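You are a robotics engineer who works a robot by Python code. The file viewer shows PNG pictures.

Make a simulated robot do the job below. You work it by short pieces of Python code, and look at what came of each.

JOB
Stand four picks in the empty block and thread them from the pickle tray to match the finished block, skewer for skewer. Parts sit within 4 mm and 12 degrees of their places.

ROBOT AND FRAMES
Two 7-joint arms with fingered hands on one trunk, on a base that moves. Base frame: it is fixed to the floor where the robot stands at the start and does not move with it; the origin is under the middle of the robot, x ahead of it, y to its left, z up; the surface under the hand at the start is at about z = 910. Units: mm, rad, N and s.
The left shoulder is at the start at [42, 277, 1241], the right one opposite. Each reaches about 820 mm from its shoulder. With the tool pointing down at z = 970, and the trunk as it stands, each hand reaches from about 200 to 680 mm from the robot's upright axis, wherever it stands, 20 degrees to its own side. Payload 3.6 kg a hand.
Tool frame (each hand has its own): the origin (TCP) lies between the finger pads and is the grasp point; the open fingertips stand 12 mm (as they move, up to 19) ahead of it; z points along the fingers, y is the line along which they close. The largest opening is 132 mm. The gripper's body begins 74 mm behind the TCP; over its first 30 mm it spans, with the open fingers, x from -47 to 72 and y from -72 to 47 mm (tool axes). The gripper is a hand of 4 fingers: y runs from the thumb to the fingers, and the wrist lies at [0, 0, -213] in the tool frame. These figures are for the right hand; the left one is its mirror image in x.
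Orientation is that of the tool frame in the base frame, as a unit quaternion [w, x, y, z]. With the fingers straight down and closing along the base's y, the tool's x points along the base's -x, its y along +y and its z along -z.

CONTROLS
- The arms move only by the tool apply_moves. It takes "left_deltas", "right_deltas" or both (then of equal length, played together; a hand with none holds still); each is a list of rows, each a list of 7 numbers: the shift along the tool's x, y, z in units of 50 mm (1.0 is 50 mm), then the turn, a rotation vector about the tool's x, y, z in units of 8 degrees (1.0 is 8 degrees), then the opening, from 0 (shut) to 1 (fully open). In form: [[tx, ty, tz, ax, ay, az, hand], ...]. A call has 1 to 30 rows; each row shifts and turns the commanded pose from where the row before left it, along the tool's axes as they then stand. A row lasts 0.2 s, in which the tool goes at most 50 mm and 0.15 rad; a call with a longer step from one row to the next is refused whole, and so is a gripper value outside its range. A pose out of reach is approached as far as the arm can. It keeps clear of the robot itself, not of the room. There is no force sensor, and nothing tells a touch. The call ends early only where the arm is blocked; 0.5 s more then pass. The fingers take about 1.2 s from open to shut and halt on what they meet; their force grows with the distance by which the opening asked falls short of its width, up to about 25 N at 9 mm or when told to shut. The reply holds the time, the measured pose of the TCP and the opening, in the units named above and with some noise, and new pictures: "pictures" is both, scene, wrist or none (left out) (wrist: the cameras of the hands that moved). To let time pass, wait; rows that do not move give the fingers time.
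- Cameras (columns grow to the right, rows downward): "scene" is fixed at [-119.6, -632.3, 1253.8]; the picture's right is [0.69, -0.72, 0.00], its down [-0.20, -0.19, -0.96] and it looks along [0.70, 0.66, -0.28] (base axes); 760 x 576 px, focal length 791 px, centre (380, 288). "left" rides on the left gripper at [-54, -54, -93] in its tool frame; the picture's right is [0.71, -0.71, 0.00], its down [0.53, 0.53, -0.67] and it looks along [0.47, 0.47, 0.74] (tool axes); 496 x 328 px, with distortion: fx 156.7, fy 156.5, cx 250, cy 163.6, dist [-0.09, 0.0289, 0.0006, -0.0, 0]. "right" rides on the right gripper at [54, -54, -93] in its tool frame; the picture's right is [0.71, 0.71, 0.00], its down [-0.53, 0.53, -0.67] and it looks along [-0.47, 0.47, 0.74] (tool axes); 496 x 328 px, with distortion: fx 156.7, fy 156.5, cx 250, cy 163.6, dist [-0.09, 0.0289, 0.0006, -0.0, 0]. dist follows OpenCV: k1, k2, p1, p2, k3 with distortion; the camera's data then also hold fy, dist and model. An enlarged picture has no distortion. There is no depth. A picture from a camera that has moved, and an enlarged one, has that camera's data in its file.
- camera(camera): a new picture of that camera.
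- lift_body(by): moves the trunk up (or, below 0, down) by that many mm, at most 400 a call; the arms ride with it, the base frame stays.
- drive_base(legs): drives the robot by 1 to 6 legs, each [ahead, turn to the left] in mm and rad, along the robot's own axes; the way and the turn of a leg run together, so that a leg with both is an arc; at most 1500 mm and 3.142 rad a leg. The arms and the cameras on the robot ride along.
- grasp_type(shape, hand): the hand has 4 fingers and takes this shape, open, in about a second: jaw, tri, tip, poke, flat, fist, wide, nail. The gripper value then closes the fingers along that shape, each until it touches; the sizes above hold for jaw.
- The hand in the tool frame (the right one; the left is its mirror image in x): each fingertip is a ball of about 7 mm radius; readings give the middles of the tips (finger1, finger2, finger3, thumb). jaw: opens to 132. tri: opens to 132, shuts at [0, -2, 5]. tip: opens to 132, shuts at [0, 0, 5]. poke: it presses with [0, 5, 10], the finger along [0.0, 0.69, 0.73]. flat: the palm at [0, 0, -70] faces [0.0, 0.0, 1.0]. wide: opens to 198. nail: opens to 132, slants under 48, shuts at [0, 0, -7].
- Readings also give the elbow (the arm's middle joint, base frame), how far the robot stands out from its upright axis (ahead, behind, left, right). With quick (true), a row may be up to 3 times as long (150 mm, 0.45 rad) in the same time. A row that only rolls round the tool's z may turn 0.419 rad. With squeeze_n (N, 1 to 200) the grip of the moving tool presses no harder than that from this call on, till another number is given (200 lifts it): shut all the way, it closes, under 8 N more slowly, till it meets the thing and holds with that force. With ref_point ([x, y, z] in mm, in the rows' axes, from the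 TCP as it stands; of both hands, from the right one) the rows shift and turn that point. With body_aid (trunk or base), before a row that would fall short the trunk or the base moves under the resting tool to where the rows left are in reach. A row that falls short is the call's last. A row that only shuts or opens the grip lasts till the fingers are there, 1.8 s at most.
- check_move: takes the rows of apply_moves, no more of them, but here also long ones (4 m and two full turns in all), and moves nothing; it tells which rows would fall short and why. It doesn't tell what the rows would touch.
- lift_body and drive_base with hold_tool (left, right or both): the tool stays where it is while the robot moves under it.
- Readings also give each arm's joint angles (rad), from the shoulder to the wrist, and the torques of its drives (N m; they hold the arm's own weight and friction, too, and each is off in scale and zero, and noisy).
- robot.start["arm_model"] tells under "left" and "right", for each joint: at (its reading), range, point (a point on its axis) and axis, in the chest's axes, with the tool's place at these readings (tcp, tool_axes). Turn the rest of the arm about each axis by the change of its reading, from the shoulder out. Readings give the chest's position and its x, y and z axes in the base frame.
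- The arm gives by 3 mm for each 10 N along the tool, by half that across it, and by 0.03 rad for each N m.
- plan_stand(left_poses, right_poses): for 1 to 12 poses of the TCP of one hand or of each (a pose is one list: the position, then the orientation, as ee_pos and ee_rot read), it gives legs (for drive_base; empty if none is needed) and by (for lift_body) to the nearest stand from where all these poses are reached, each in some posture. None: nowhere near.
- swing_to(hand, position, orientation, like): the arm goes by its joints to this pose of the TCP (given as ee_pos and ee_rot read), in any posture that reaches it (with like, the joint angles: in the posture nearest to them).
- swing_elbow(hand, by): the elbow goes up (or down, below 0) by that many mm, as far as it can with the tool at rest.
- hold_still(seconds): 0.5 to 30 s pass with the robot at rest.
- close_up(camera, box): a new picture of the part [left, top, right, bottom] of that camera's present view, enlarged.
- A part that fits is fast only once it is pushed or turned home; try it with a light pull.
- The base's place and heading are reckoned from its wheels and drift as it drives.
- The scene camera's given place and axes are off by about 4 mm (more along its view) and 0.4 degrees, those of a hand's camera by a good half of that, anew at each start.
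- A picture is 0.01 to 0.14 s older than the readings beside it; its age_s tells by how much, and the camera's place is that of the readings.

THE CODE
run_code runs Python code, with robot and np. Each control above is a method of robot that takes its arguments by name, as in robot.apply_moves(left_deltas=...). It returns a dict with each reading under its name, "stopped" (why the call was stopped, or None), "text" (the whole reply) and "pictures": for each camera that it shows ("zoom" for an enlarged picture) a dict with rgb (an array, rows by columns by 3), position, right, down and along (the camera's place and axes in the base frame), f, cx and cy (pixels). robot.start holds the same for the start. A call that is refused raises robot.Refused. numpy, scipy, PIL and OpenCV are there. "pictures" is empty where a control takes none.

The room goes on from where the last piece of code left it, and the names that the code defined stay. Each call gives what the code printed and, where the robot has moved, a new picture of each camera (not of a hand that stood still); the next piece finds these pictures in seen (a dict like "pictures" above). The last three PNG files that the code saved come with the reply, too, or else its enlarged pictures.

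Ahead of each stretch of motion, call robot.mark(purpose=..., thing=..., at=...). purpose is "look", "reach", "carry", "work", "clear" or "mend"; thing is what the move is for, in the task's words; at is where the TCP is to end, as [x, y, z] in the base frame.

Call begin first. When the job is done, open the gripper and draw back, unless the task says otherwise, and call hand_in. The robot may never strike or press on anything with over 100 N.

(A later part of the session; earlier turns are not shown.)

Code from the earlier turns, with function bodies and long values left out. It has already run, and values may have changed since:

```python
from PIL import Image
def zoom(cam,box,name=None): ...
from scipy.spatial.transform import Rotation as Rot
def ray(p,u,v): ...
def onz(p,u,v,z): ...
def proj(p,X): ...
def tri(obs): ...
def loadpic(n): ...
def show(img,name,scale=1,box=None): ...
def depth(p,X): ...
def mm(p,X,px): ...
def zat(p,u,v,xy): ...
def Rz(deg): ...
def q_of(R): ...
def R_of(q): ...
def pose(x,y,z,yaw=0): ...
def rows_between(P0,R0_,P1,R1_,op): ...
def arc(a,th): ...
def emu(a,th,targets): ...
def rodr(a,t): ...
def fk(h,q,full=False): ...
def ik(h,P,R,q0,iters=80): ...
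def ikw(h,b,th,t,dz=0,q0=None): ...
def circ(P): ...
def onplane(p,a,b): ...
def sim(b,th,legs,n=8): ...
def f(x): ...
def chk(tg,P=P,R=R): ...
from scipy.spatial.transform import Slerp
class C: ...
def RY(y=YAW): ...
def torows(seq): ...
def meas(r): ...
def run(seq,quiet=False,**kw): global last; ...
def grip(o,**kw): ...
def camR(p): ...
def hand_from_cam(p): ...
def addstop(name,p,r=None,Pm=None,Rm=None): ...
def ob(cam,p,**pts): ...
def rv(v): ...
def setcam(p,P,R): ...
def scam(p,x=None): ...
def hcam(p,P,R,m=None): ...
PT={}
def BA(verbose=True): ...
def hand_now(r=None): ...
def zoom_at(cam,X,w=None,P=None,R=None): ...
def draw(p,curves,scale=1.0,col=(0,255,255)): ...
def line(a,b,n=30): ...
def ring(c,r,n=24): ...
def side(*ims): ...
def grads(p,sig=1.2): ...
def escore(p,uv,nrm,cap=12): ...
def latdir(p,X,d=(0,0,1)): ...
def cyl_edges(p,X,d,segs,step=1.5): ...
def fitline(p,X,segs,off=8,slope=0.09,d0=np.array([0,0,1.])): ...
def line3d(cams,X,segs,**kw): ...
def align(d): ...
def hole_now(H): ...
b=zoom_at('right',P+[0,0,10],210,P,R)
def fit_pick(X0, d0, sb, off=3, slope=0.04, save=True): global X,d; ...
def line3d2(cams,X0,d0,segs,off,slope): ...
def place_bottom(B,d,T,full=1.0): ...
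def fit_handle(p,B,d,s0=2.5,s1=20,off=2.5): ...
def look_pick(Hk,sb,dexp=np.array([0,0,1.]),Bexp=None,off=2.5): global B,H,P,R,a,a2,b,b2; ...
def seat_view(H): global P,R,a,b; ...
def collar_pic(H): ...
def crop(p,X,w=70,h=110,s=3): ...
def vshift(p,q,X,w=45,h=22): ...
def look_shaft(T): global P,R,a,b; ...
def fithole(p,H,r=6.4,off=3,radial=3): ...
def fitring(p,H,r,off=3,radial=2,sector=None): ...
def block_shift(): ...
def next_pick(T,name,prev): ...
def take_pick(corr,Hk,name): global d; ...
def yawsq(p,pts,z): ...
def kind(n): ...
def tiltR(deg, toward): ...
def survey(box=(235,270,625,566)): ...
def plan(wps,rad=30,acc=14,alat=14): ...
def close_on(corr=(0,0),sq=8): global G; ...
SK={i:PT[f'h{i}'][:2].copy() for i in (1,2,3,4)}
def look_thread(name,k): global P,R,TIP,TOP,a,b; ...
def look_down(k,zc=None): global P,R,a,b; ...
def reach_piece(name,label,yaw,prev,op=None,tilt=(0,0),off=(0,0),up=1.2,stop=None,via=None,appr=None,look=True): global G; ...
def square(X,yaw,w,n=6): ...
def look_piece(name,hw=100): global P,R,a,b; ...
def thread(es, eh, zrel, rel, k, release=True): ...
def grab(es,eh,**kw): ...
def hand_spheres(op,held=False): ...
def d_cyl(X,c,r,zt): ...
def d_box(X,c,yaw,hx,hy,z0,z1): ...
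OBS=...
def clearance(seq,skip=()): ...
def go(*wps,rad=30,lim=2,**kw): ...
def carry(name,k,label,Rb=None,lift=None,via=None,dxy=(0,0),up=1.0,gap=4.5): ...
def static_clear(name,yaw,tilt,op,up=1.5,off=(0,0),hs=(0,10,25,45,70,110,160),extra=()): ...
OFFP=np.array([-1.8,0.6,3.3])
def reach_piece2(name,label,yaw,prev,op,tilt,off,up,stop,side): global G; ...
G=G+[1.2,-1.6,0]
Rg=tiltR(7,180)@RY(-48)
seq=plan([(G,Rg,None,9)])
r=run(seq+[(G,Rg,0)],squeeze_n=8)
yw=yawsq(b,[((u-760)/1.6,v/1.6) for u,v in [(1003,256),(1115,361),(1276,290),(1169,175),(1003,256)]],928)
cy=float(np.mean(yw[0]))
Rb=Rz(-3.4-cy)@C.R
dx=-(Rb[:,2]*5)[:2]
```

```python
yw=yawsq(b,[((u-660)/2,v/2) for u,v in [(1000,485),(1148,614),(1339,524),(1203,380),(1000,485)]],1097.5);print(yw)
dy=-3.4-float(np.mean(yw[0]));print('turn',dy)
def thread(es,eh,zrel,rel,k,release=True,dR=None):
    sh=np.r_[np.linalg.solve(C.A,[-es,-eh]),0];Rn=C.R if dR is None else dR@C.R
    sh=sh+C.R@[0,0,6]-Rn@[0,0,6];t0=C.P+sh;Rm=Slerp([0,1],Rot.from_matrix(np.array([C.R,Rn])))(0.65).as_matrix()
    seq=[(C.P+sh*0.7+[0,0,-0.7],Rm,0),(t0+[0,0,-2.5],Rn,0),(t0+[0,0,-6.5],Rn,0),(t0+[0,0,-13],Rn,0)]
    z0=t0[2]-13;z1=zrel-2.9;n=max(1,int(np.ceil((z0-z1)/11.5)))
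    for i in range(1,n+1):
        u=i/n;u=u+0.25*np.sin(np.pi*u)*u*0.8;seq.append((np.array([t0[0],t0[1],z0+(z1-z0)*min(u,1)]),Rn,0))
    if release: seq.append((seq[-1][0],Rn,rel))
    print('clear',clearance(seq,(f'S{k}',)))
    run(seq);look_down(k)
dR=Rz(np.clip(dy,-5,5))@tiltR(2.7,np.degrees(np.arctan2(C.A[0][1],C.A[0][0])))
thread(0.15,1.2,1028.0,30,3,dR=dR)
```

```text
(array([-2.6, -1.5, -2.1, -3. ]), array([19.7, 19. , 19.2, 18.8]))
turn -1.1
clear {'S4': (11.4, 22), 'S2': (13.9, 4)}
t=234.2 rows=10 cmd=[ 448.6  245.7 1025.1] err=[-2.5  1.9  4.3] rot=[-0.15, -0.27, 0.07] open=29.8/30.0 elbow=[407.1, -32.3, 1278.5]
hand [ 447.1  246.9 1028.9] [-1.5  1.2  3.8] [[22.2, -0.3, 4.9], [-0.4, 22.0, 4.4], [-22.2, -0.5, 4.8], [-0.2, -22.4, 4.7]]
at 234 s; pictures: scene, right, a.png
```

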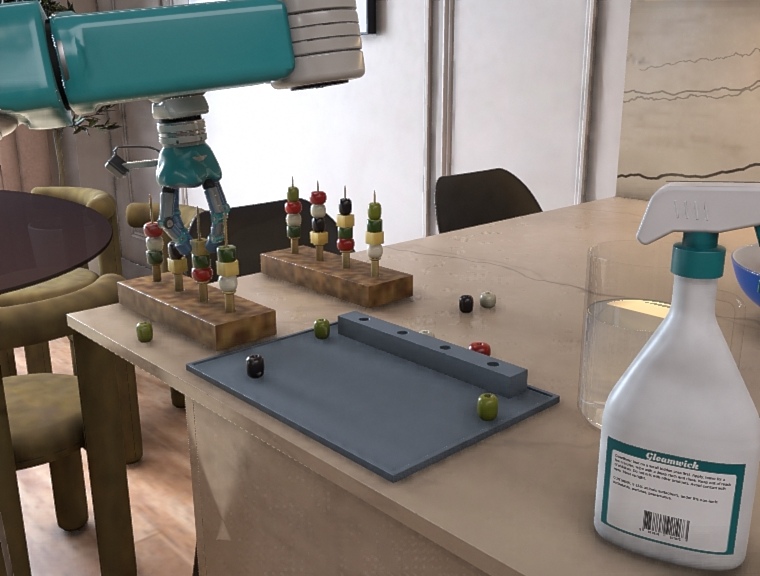

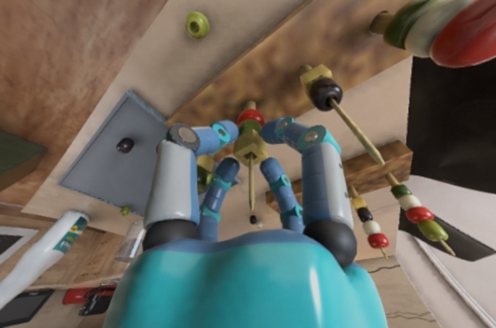

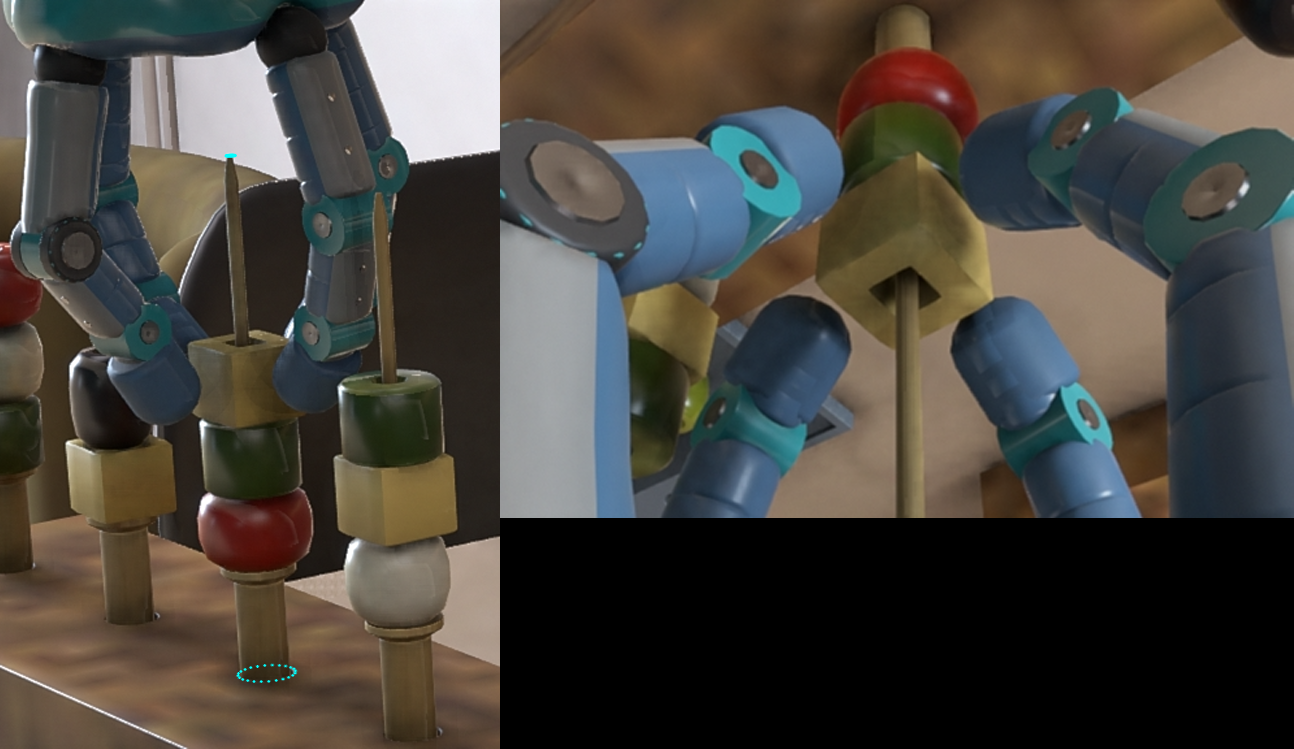

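```python
print('cheese S3 yaw',yawsq(b,[((u-500)/1.6,v/1.6) for u,v in [(817,277),(897,350),(992,293),(916,227),(817,277)]],1028.9))
OFFP=np.array([-1.8,0.8,2.7])
reach_piece('onC','onion for the second skewer',-3.3,'cheese on the third skewer',op=40,up=0.8,stop=44,look=False)
r=robot.grasp_type(shape='tip',hand='right');last=r;C.op=132
print(r['text'])
look_piece('onC')
```

```text
cheese S3 yaw (array([-2.8,  2.9,  3.5, -5.8]), array([20. , 19.3, 17.3, 17.3]))
clear {'S4': (11.6, 22), 'S2': (13.7, 4), 'rack': (17.4, 0)}
t=238.8 rows=20 cmd=[589.4 -25.4 967.7] err=[-3.6  0.3  2.2] rot=[0.11, -0.0, -0.14] open=39.1/40.0 elbow=[330.0, -139.6, 1262.1]
t: 239.7
left_ee_pos: [343.3, 708.1, 1169.0]
left_ee_rot: [-0.001, -0.15, 0.989, 0.0]
left_opening: 132.1
left_shape: jaw
left_fingertips: [[-72.9, 0.1, 5.2], [0.0, 73.5, 4.2], [73.2, 0.5, 5.4], [-0.6, -73.0, 5.4]]
left_joint angles: [1.431, 1.052, -0.88, 1.822, -1.372, 1.902, -0.452]
left_joint torques: [16.83, 3.55, 6.98, -0.27, 0.28, 0.16, 0.11]
left_elbow: [134.8, 883.8, 1286.9]
right_ee_pos: [585.8, -25.2, 970.2]
right_ee_rot: [0.0, 0.03, 1.0, 0.001]
right_opening: 124.6
right_shape: tip
right_fingertips: [[93.1, 0.4, -6.9], [0.1, 71.6, 6.4], [-93.6, -0.4, -7.9], [0.3, -72.2, 5.9]]
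right_joint angles: [1.07, 1.497, -1.288, 1.494, 1.703, -1.286, -0.993]
right_joint torques: [9.9, 7.06, 5.98, -0.6, -0.02, 0.1, -0.03]
right_elbow: [330.0, -139.6, 1262.1]
trunk travel left (down, up): [-503.0, 172.0]
robot x, y, heading: [0.9, 352.1, 0.3]
stands out: [545.0, 261.0, 541.0, 630.0]
chest position: [6.3, 353.4, 1226.4]
chest axes: [[0.955, 0.2964, -0.0103], [-0.2964, 0.9551, 0.0], [0.0098, 0.003, 0.9999]]
hand [587.1 -24.3 970.8] [-2.2  1.1  3.1] [[93.1, 0.4, -6.9], [0.1, 71.6, 6.4], [-93.6, -0.4, -7.9], [0.3, -72.2, 5.9]]
px/mm scene 4.9 hand 8.0 n_s [0.65, -0.76] n_h [-0.66, 0.75] cross-ring [-0.4  0.3  0. ]
at 240 s; pictures: scene, right, a.png
```

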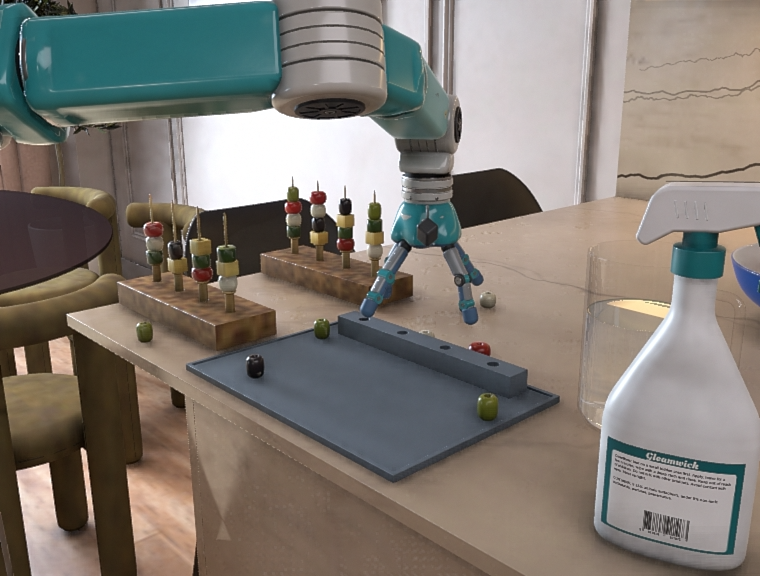

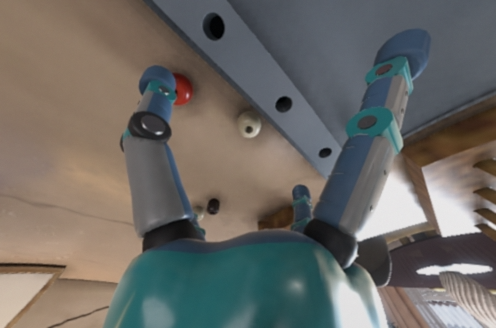

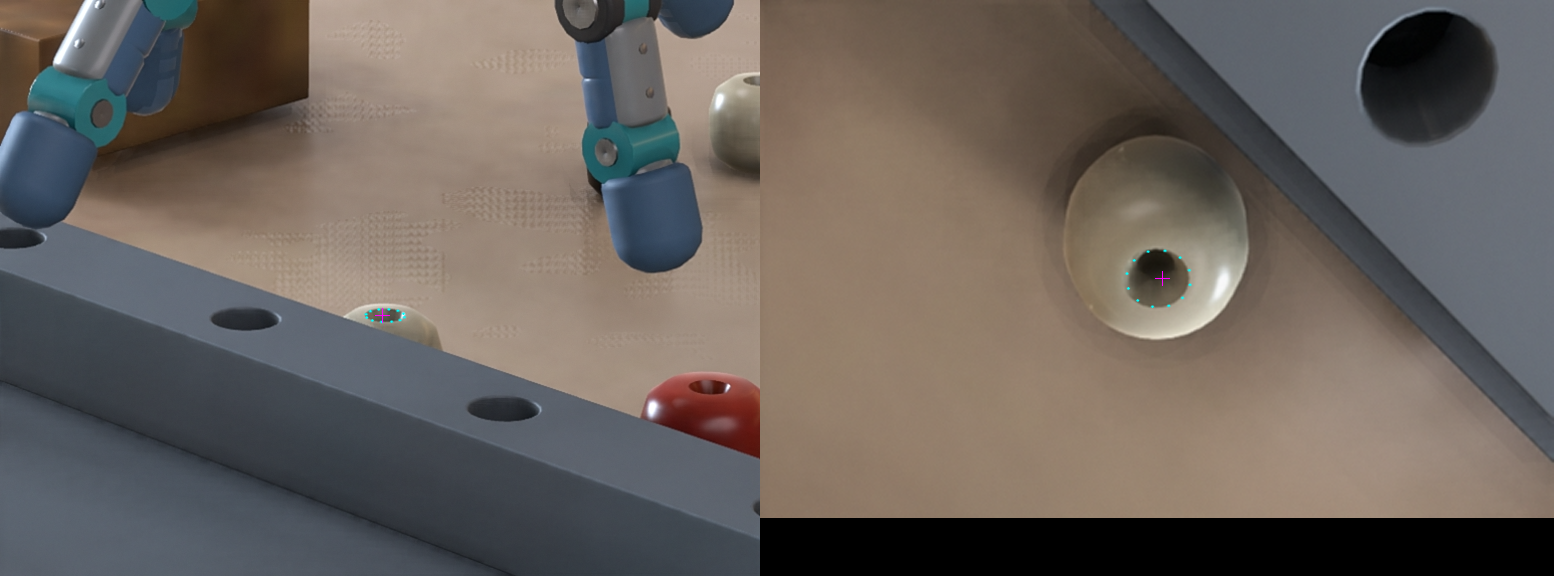

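```python
G=G+[0.4,-0.4,0];p0=C.P.copy()
seq=[(G+[0,0,z],C.R,o) for z,o in [(42,105),(38,80),(33,58),(27,44),(20,38),(12,38),(5,38),(0,38)]]
r=run(seq);print(r['right_fingertips'])
look_piece('onC');Image.open('a.png').save('b.png')
```

```text
t=241.9 rows=8 cmd=[589.8 -25.8 923.7] err=[-3.1  1.4  2. ] rot=[0.11, -0.0, -0.14] open=39.7/38.0 elbow=[338.7, -131.6, 1241.2]
[[95.4, -0.4, -9.0], [-0.4, 23.2, 3.5], [-93.3, 0.8, -7.1], [-0.4, -26.5, 4.9]]
hand [588.2 -23.6 926. ] [-1.6  2.2  2.3] [[95.4, -0.4, -9.0], [-0.4, 23.2, 3.5], [-93.3, 0.8, -7.1], [-0.4, -26.5, 4.9]]
px/mm scene 4.9 hand 10.5 n_s [0.65, -0.76] n_h [-0.66, 0.75] cross-ring [0.6 1.  0. ]
at 242 s; pictures: scene, right, a.png, b.png
```

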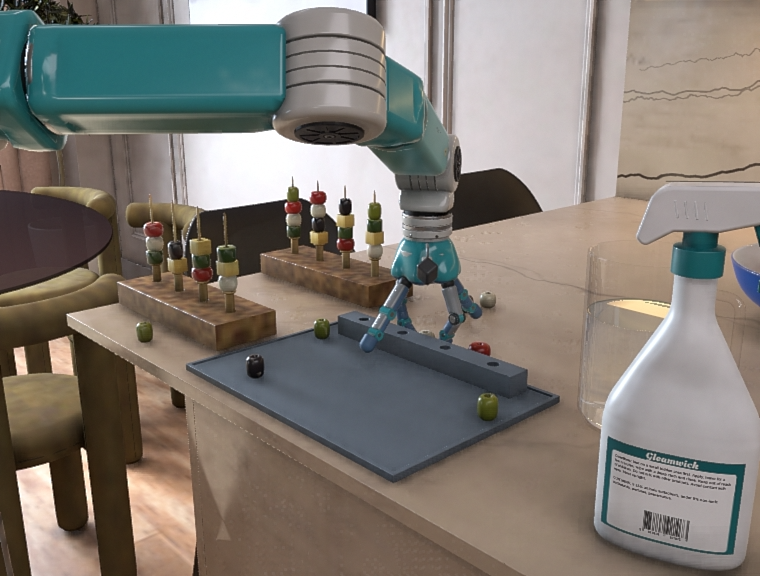

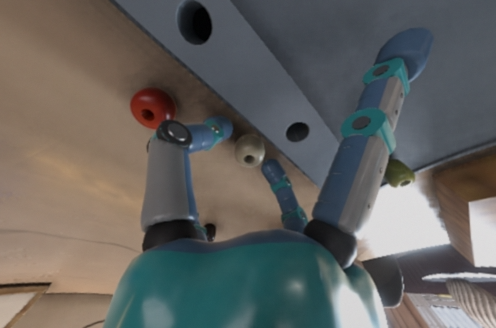

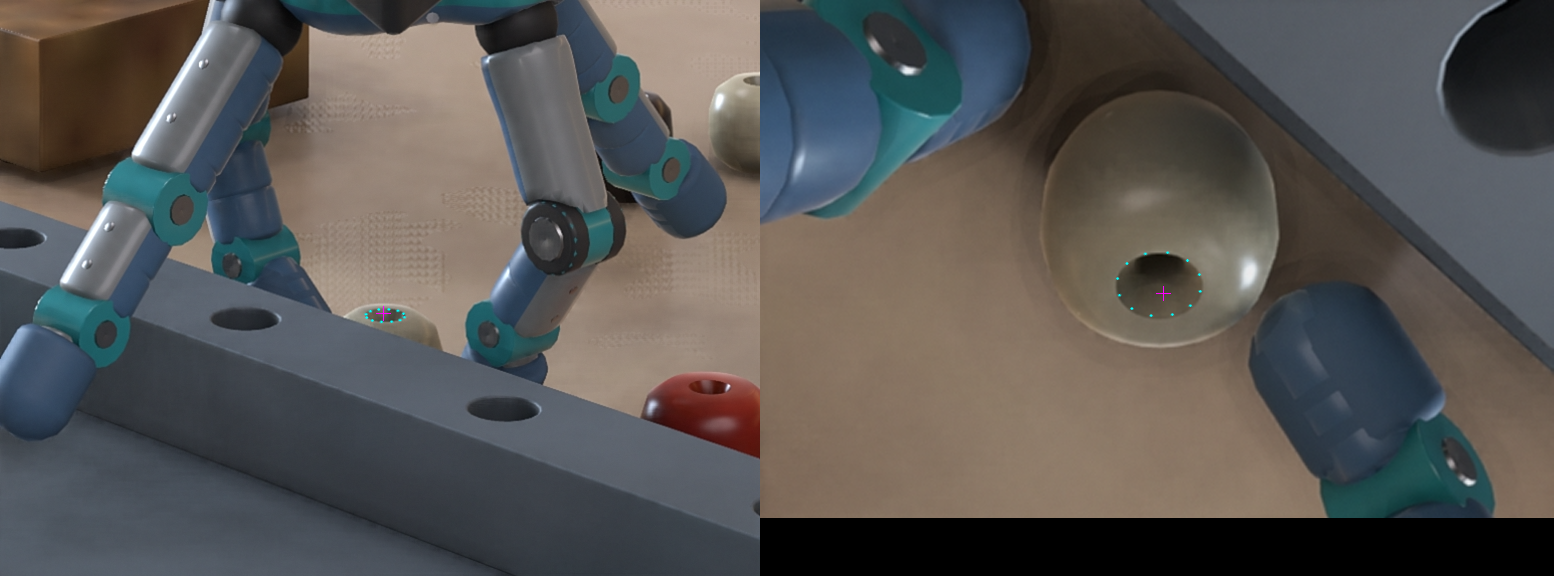

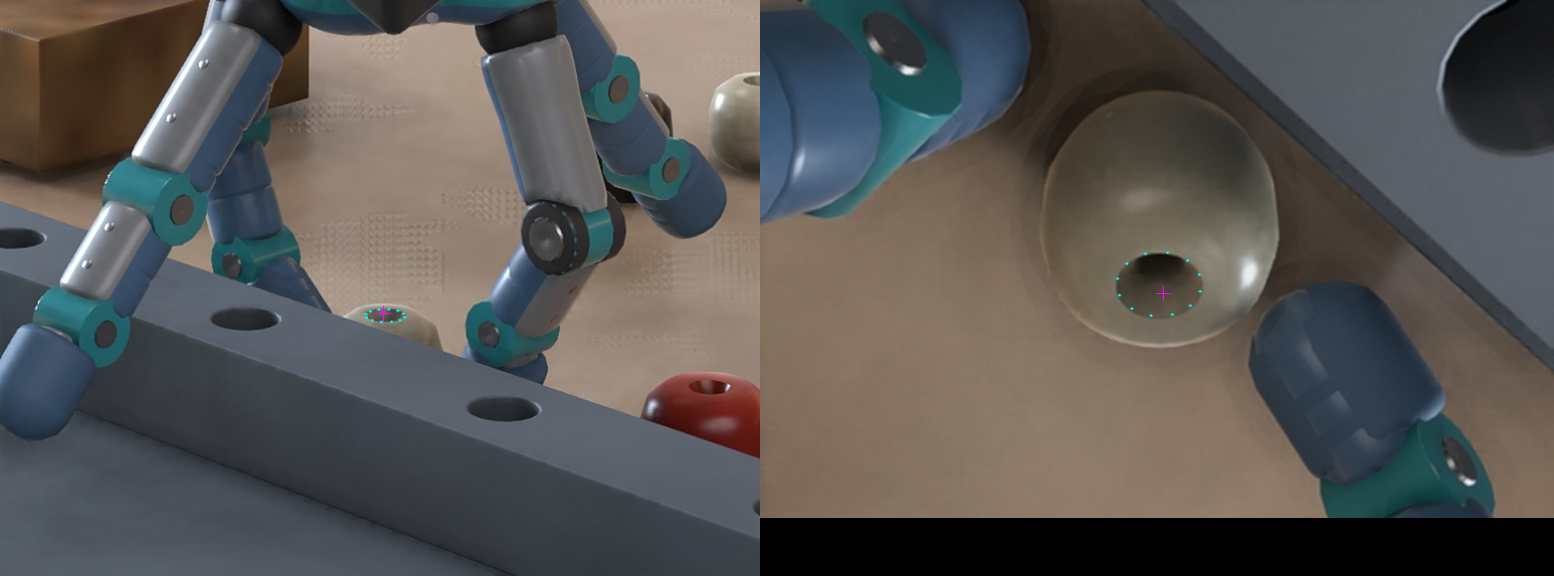

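```python
r=grip(0,squeeze_n=6);print(r['right_fingertips'],r['right_opening'])
look_piece('onC')
```

```text
t=243.4 rows=1 cmd=[589.8 -25.8 923.7] err=[-3.1  0.9  2.3] rot=[0.11, -0.0, -0.14] open=19.8/0.0 elbow=[335.5, -133.6, 1241.8]
[[89.3, 0.0, -4.3], [-0.1, 16.2, 4.4], [-88.8, 0.1, -3.3], [-0.6, -17.2, 5.1]] 19.8
hand [588.2 -24.  926.3] [-1.6  1.8  2.6] [[89.3, 0.0, -4.3], [-0.1, 16.2, 4.4], [-88.8, 0.1, -3.3], [-0.6, -17.2, 5.1]]
px/mm scene 4.9 hand 10.5 n_s [0.65, -0.76] n_h [-0.66, 0.75] cross-ring [0.6 0.6 0. ]
at 243 s; pictures: scene, right, a.png
```

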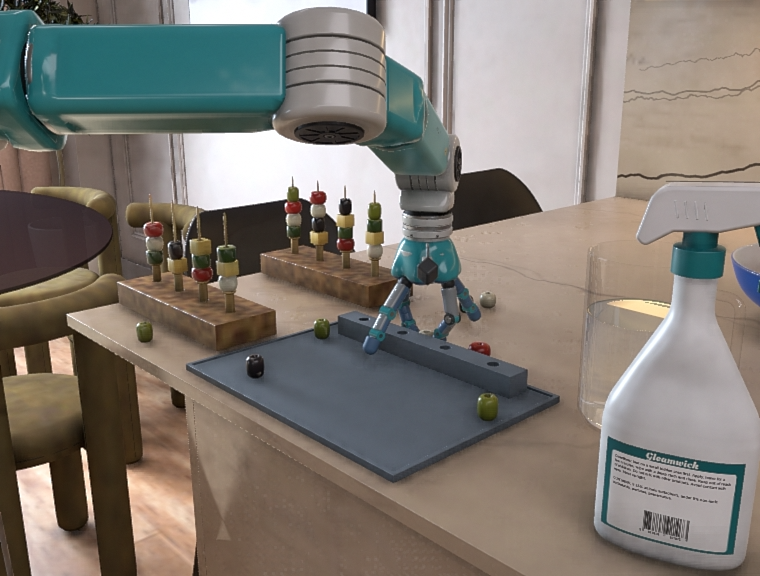

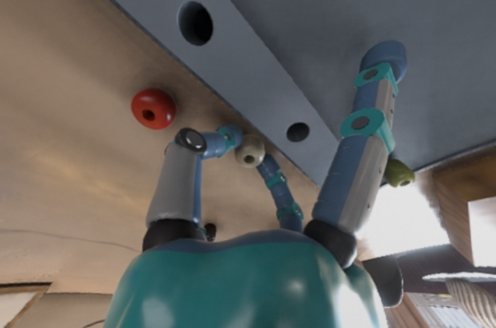

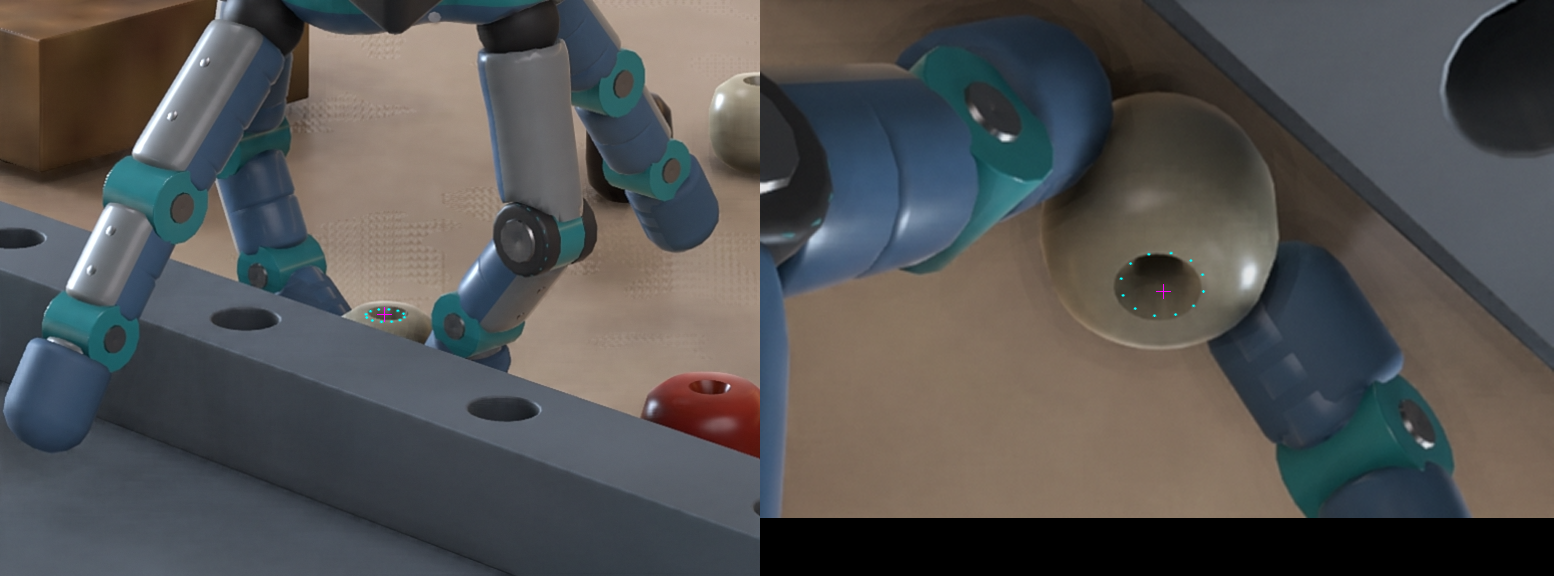

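```python
_hs=hand_spheres;C.shape='tip'
def hand_spheres(op,held=False):
    S=_hs(op)
    if C.shape=='tip':
        ch=[(92,-4,10),(86,-13,9.5),(80,-22,9),(72,-33,9),(63,-45,9.5),(53,-56,9),(43,-66,9),(34,-76,12),(28,-100,13)]
        for j,sg in ((0,1),(2,-1)):
            S[9*j:9*j+9]=[(sg*r,0,z,rr) for r,z,rr in ch]
    return S
TOPS={1:1031.9,2:1015.9,3:1028.9,4:1030.9}
for k in SK: OBS[f'T{k}']=(lambda k:(lambda X:d_cyl(X,SK[k],13.5,TOPS[k])))(k)
OFFB=np.array([-1.4,1.0,3.0])
carry('onC',2,'onion, onto the second pick',Rb=RY(-60),up=0.6,dxy=(-0.3,-0.3),lift=(2,0,48))
look_thread('onC',2)
```

```text
clear {'rack': (11.9, 44), 'S2': (13.4, 44), 'S3': (19.6, 27)}
t=246.9 rows=16 cmd=[ 453.3  312.7 1091.8] err=[-2.4  0.6  3.3] rot=[0.11, 0.2, 0.1] open=20.0/0.0 elbow=[424.7, 23.7, 1304.3]
hand [ 452.2  314.4 1095.2] [-1.   1.7  3.4] [[84.4, 0.2, -0.6], [-0.1, 16.2, 4.4], [-85.3, 0.0, -0.8], [-0.6, -17.2, 5.1]]
tip [ 451.2  313.5 1074.2] lean [-0.2, 0.2] [np.float64(0.54), np.float64(0.48)] tip-hand [ -1.   -0.9 -21. ]
px/mm scene 13.3 hand 12.5 n_s [0.86, -0.52] n_h [0.26, 0.97]
at 247 s; pictures: scene, right, a.png
```

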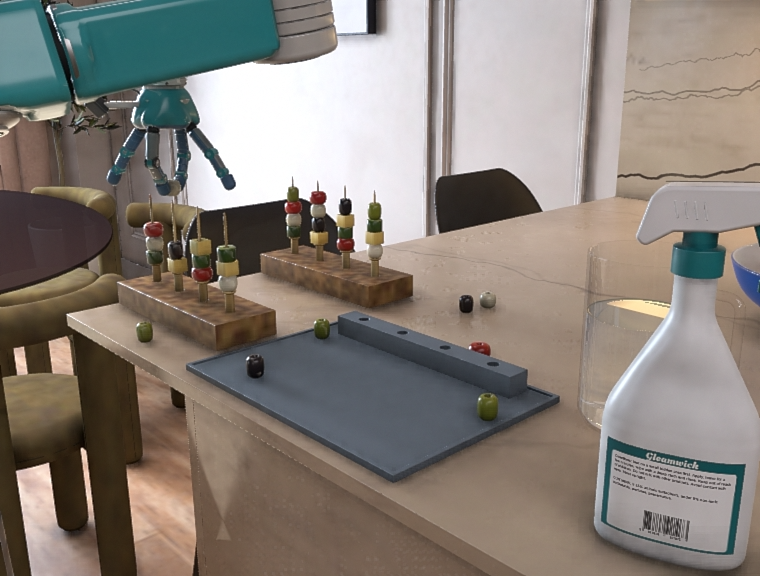

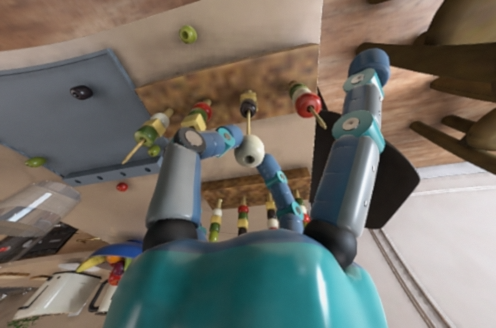

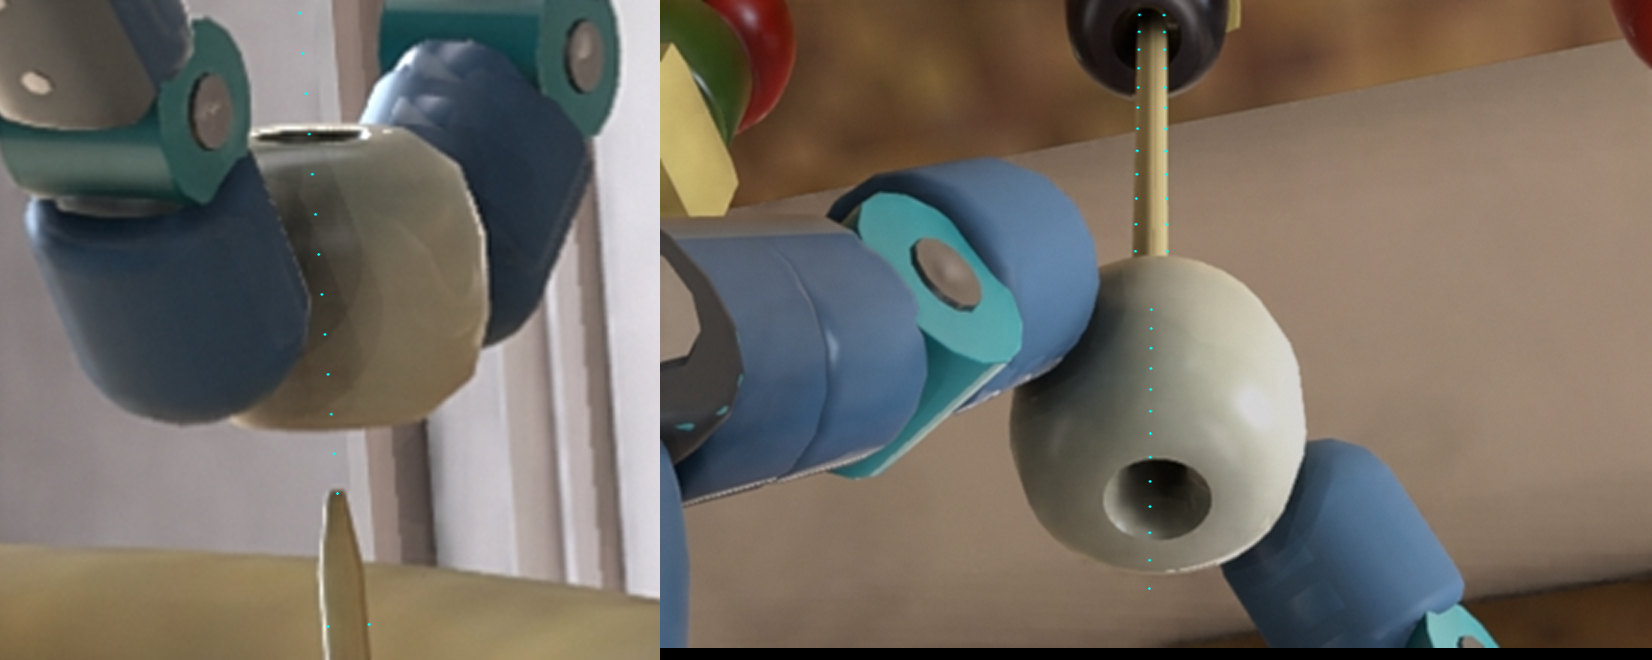

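```python
OBS.pop('T2')
thread(0.1,0.55,1032.0,34,2)
```

```text
clear {}
t=250.1 rows=10 cmd=[ 452.9  312.2 1029.1] err=[-2.3  1.2  2. ] rot=[-0.16, -0.04, 0.16] open=32.3/34.0 elbow=[426.6, 25.9, 1274.3]
hand [ 452.3  313.1 1031.6] [-0.6  0.9  2.5] [[93.7, 0.0, -6.8], [0.6, 23.3, 4.5], [-95.9, 0.4, -8.6], [0.6, -23.4, 4.5]]
at 250 s; pictures: scene, right, a.png
```

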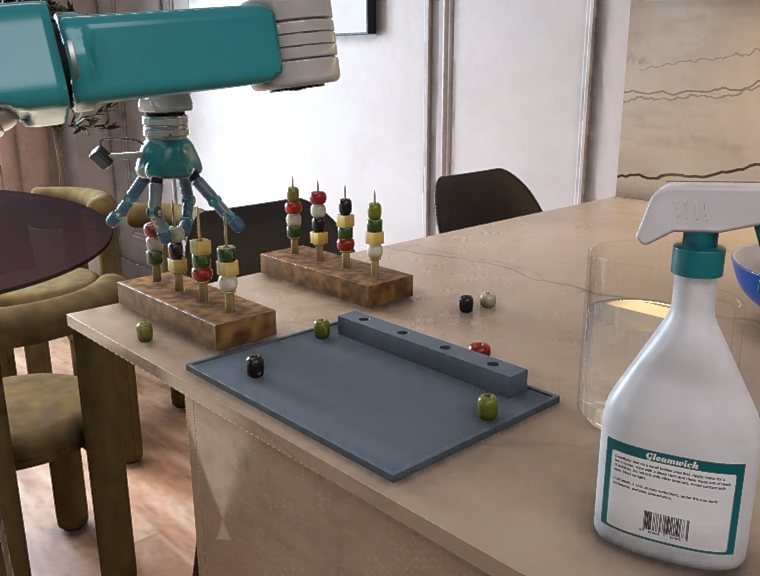

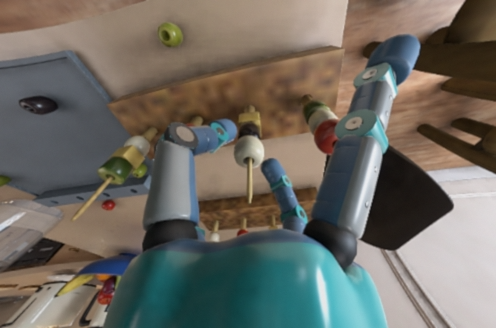

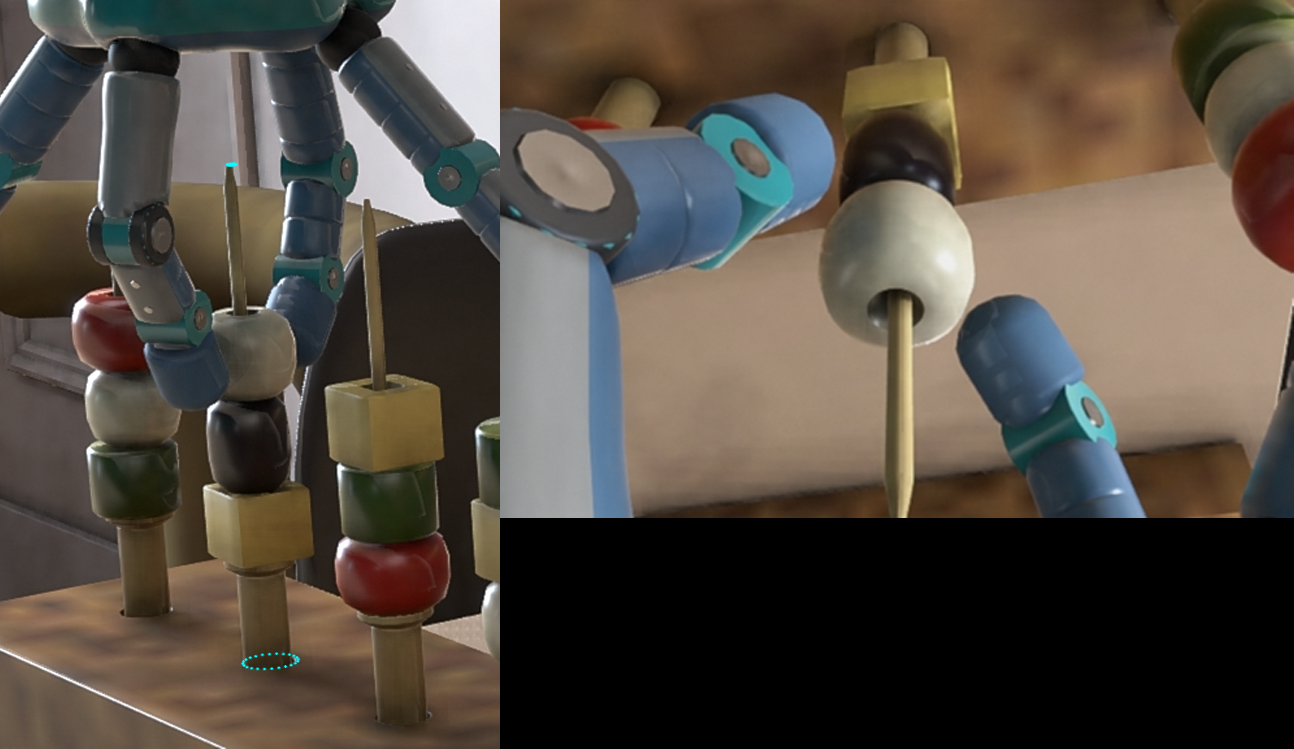

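```python
from PIL import Image
p=robot.camera(camera='scene')['pictures']['scene']
Image.fromarray(p['rgb']).resize((1140,864)).save('a.png')
p=robot.camera(camera='right')['pictures']['right']
Image.fromarray(p['rgb']).resize((992,656)).save('b.png')
```

```text
at 250 s; pictures: a.png, b.png
```

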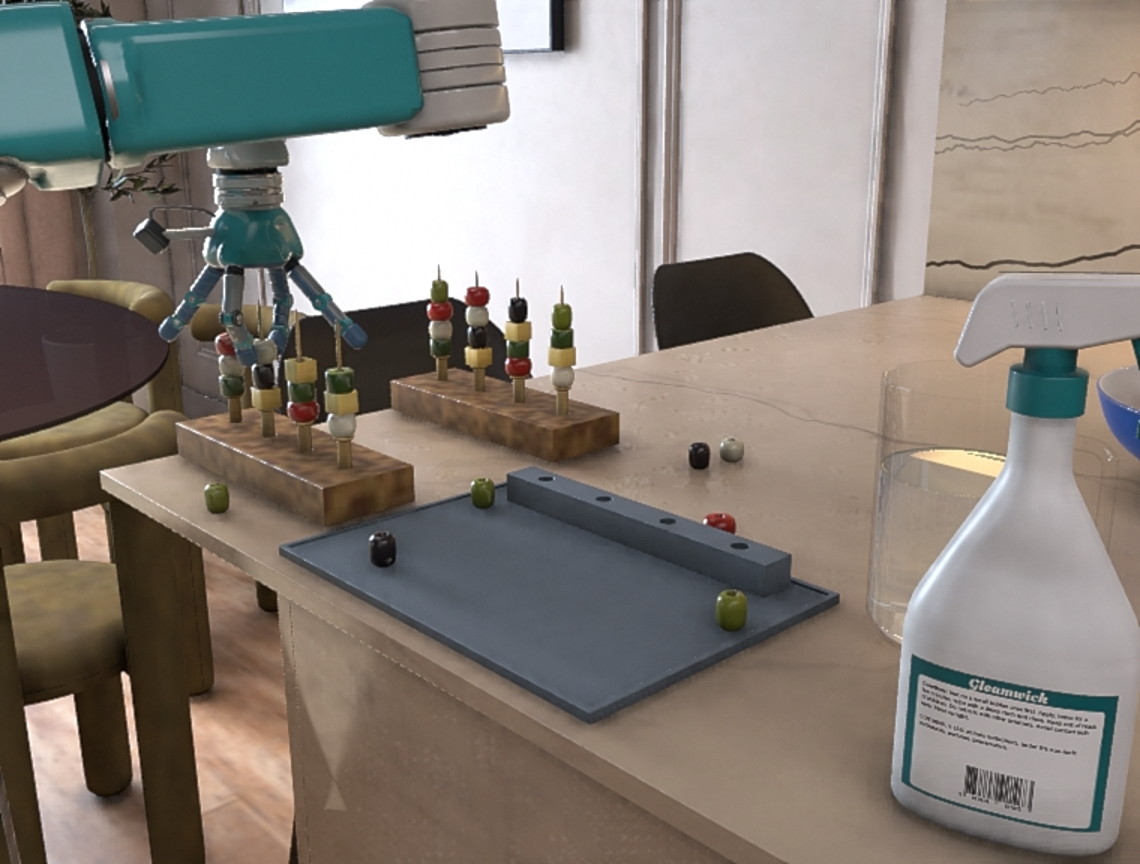

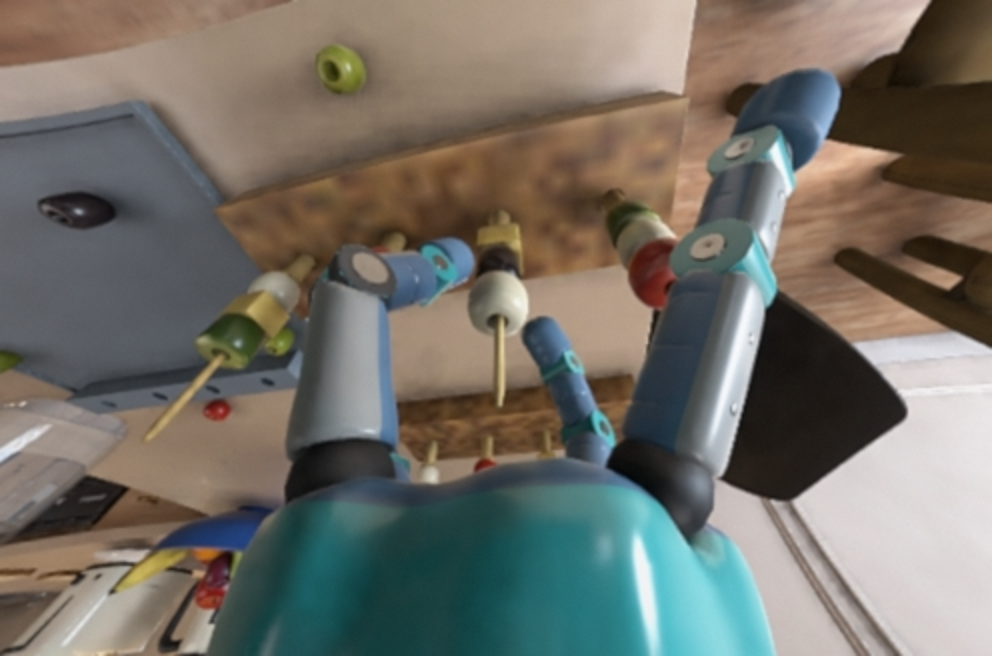

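```python
TOPS[2]=1036.9
for shp in ('tip','jaw'):
    C.shape=shp
    for n in ('tomB','olvA','blkA','olvB'):
        w,h=kind(n)
        print(shp,n)
        for yaw in (-3.3,-20,-35,-48,-60,-75,-90,-105):
            print('   ',yaw,static_clear(n,yaw,(0,0),w+13,up=1.2))
C.shape='tip'
```

```text
tip tomB
    -3.3 {'rack': (0.1, 2)}
    -20 {'rack': (-2.5, 1)}
    -35 {'rack': (-10.7, 1)}
    -48 {'rack': (-20.0, 0)}
    -60 {'rack': (-15.5, 0)}
    -75 {'rack': (-4.2, 30)}
    -90 {'rack': (-5.9, 30)}
    -105 {'rack': (-5.3, 30)}
tip olvA
    -3.3 {'rack': (14.8, 28)}
    -20 {'rack': (18.1, 20), 'block': (18.2, 0)}
    -35 {'block': (-3.7, 0), 'rack': (10.4, 19), 'T4': (18.2, 0)}
    -48 {'block': (-18.8, 0), 'rack': (-0.2, 19), 'T4': (4.0, 0), 'S4': (15.5, 0)}
    -60 {'block': (-18.8, 0), 'rack': (-12.8, 18), 'T4': (5.3, 0), 'S4': (16.8, 0)}
    -75 {'rack': (-12.8, 18), 'block': (-7.3, 0), 'T4': (16.2, 40)}
    -90 {'rack': (-3.9, 10), 'T4': (-0.9, 40), 'S4': (10.4, 40), 'block': (16.2, 0)}
    -105 {'rack': (-11.9, 10), 'T4': (-1.7, 40), 'S4': (9.7, 40)}
tip blkA
    -3.3 {}
    -20 {}
    -35 {}
    -48 {}
    -60 {}
    -75 {}
    -90 {'block': (10.3, 0)}
    -105 {'block': (2.0, 0)}
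tip olvB
    -3.3 {'rack': (6.9, 19)}
    -20 {'jug': (7.4, 18)}
    -35 {'jug': (-7.6, 18)}
    -48 {'jug': (-9.5, 18), 'rack': (16.5, 12)}
    -60 {'jug': (-0.9, 18), 'rack': (11.5, 12)}
    -75 {'rack': (7.7, 12), 'jug': (18.6, 18)}
    -90 {'rack': (10.6, 12)}
    -105 {'rack': (18.6, 11)}
jaw tomB
    -3.3 {'rack': (-5.9, 3)}
    -20 {'rack': (-4.6, 3)}
    -35 {'rack': (-0.2, 3)}
    -48 {'rack': (5.9, 3)}
    -60 {'rack': (0.5, 30)}
    -75 {'rack': (-4.2, 30)}
    -90 {'rack': (-5.9, 30)}
    -105 {'rack': (-5.3, 30)}
jaw olvA
    -3.3 {'rack': (-5.7, 19)}
    -20 {'rack': (-14.5, 19)}
    -35 {'rack': (-11.8, 20)}
    -48 {'rack': (-10.8, 20), 'block': (17.9, 3)}
    -60 {'rack': (-4.8, 20), 'block': (14.3, 3)}
    -75 {'rack': (2.6, 9), 'T4': (16.2, 40), 'block': (16.4, 3)}
    -90 {'rack': (-3.9, 10), 'T4': (-0.9, 40), 'S4': (10.4, 40)}
    -105 {'rack': (-11.9, 10), 'T4': (-1.7, 40), 'S4': (9.7, 40)}
jaw blkA
    -3.3 {}
    -20 {}
    -35 {}
    -48 {}
    -60 {}
    -75 {}
    -90 {}
    -105 {}
jaw olvB
    -3.3 {'rack': (12.2, 21)}
    -20 {}
    -35 {}
    -48 {'rack': (16.5, 12)}
    -60 {'rack': (11.5, 12)}
    -75 {'rack': (7.7, 12)}
    -90 {'rack': (10.6, 12)}
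    -105 {'rack': (18.6, 11)}
at 250 s; pictures: none, as the robot has not moved
```

```python
print([k for k in OBS])
C.skip=()
print(static_clear('olvA',-16,(0,0),34,up=1.0))
r=reach_piece('olvA','green olive',-16,'second skewer',op=34,up=1.0)
```

```text
['jug', 'bottle', 'shoulder', 'neck', 'head', 'rack', 'finished', 'fblock', 'block', 'S1', 'S2', 'S3', 'S4', 'T1', 'T3', 'T4']
{'rack': (19.1, 20)}
clear {'olvA': (13.6, 9), 'S4': (16.5, 0)}
t=253.8 rows=16 cmd=[516.6  86.5 957.3] err=[-3.2  0.5  1.4] rot=[-0.23, 0.03, 0.02] open=32.3/34.0 elbow=[342.1, -127.6, 1256.5]
hand [514.2  87.6 958.8] [-2.4  1.1  1.5] [[93.7, 0.0, -6.8], [0.6, 23.3, 4.5], [-94.8, -0.5, -8.5], [0.6, -23.4, 4.5]]
px/mm scene 4.8 hand 9.0 n_s [0.75, -0.66] n_h [-0.47, 0.88] cross-ring [-0.6  0.3  0. ]
at 254 s; pictures: scene, right, a.png
```

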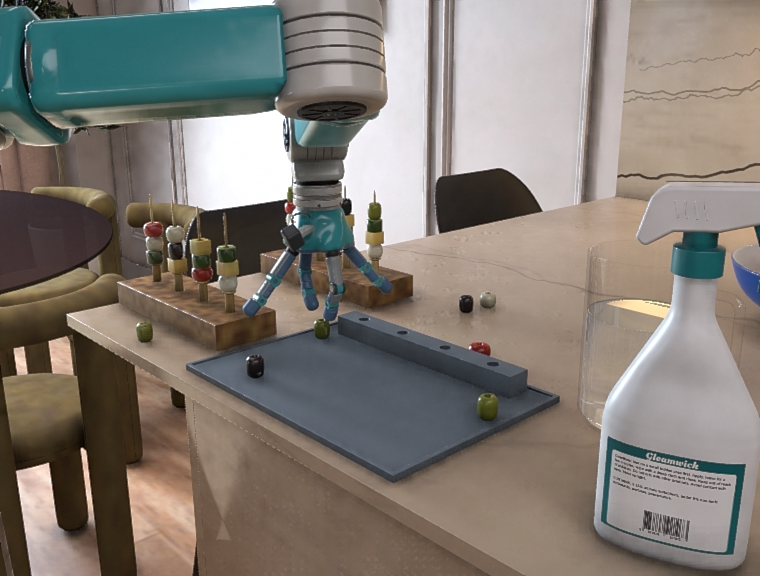

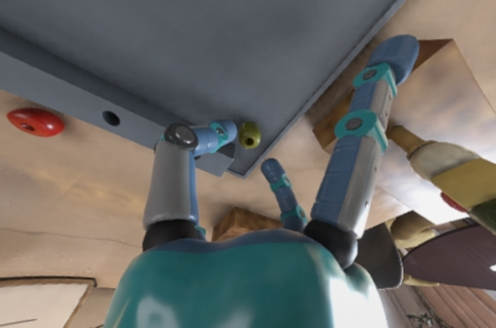

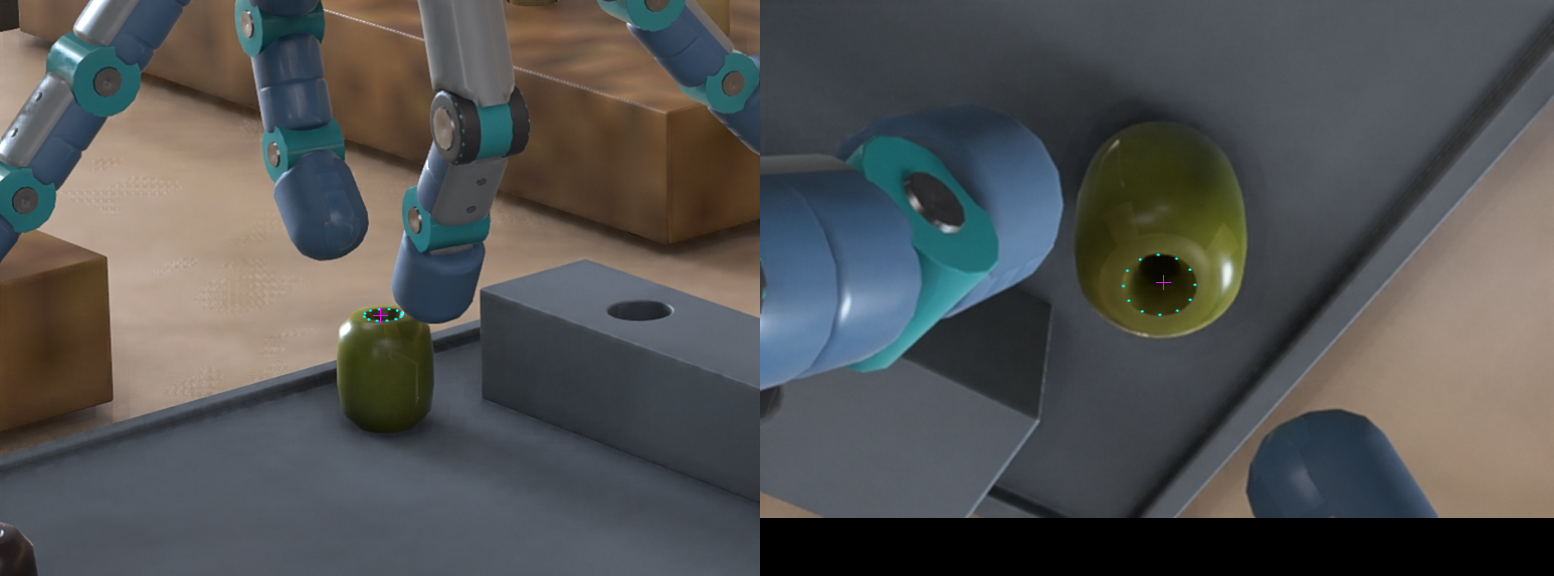

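```python
OBS['T2']=(lambda k:(lambda X:d_cyl(X,SK[k],13.5,TOPS[k])))(2)
G=G+[0,0,0.6]
r=close_on((0.9,-0.5),sq=6)
P,R=hand_now();print(P,P-C.P)
a=zoom_at('scene',PT['olvA']);b=zoom_at('right',PT['olvA']+[0,0,-6],100,P,R)
show(side(draw(a,[ring(PT['olvA'],4,12)]),draw(b,[ring(PT['olvA'],4,12)],1.6)),'a.png')
```

```text
t=256.4 rows=5 cmd=[517.5  86.  930.9] err=[-2.6  0.9  1.8] rot=[-0.23, 0.03, -0.1] open=12.8/0.0 elbow=[343.7, -126.1, 1247.5]
[[87.2, 0.2, -1.3], [-0.1, 14.0, 5.8], [-84.3, 0.0, -0.5], [-0.2, -13.3, 5.7]] 12.8
[515.9  88.  933.2] [-1.6  2.   2.3]
at 256 s; pictures: scene, right, a.png
```

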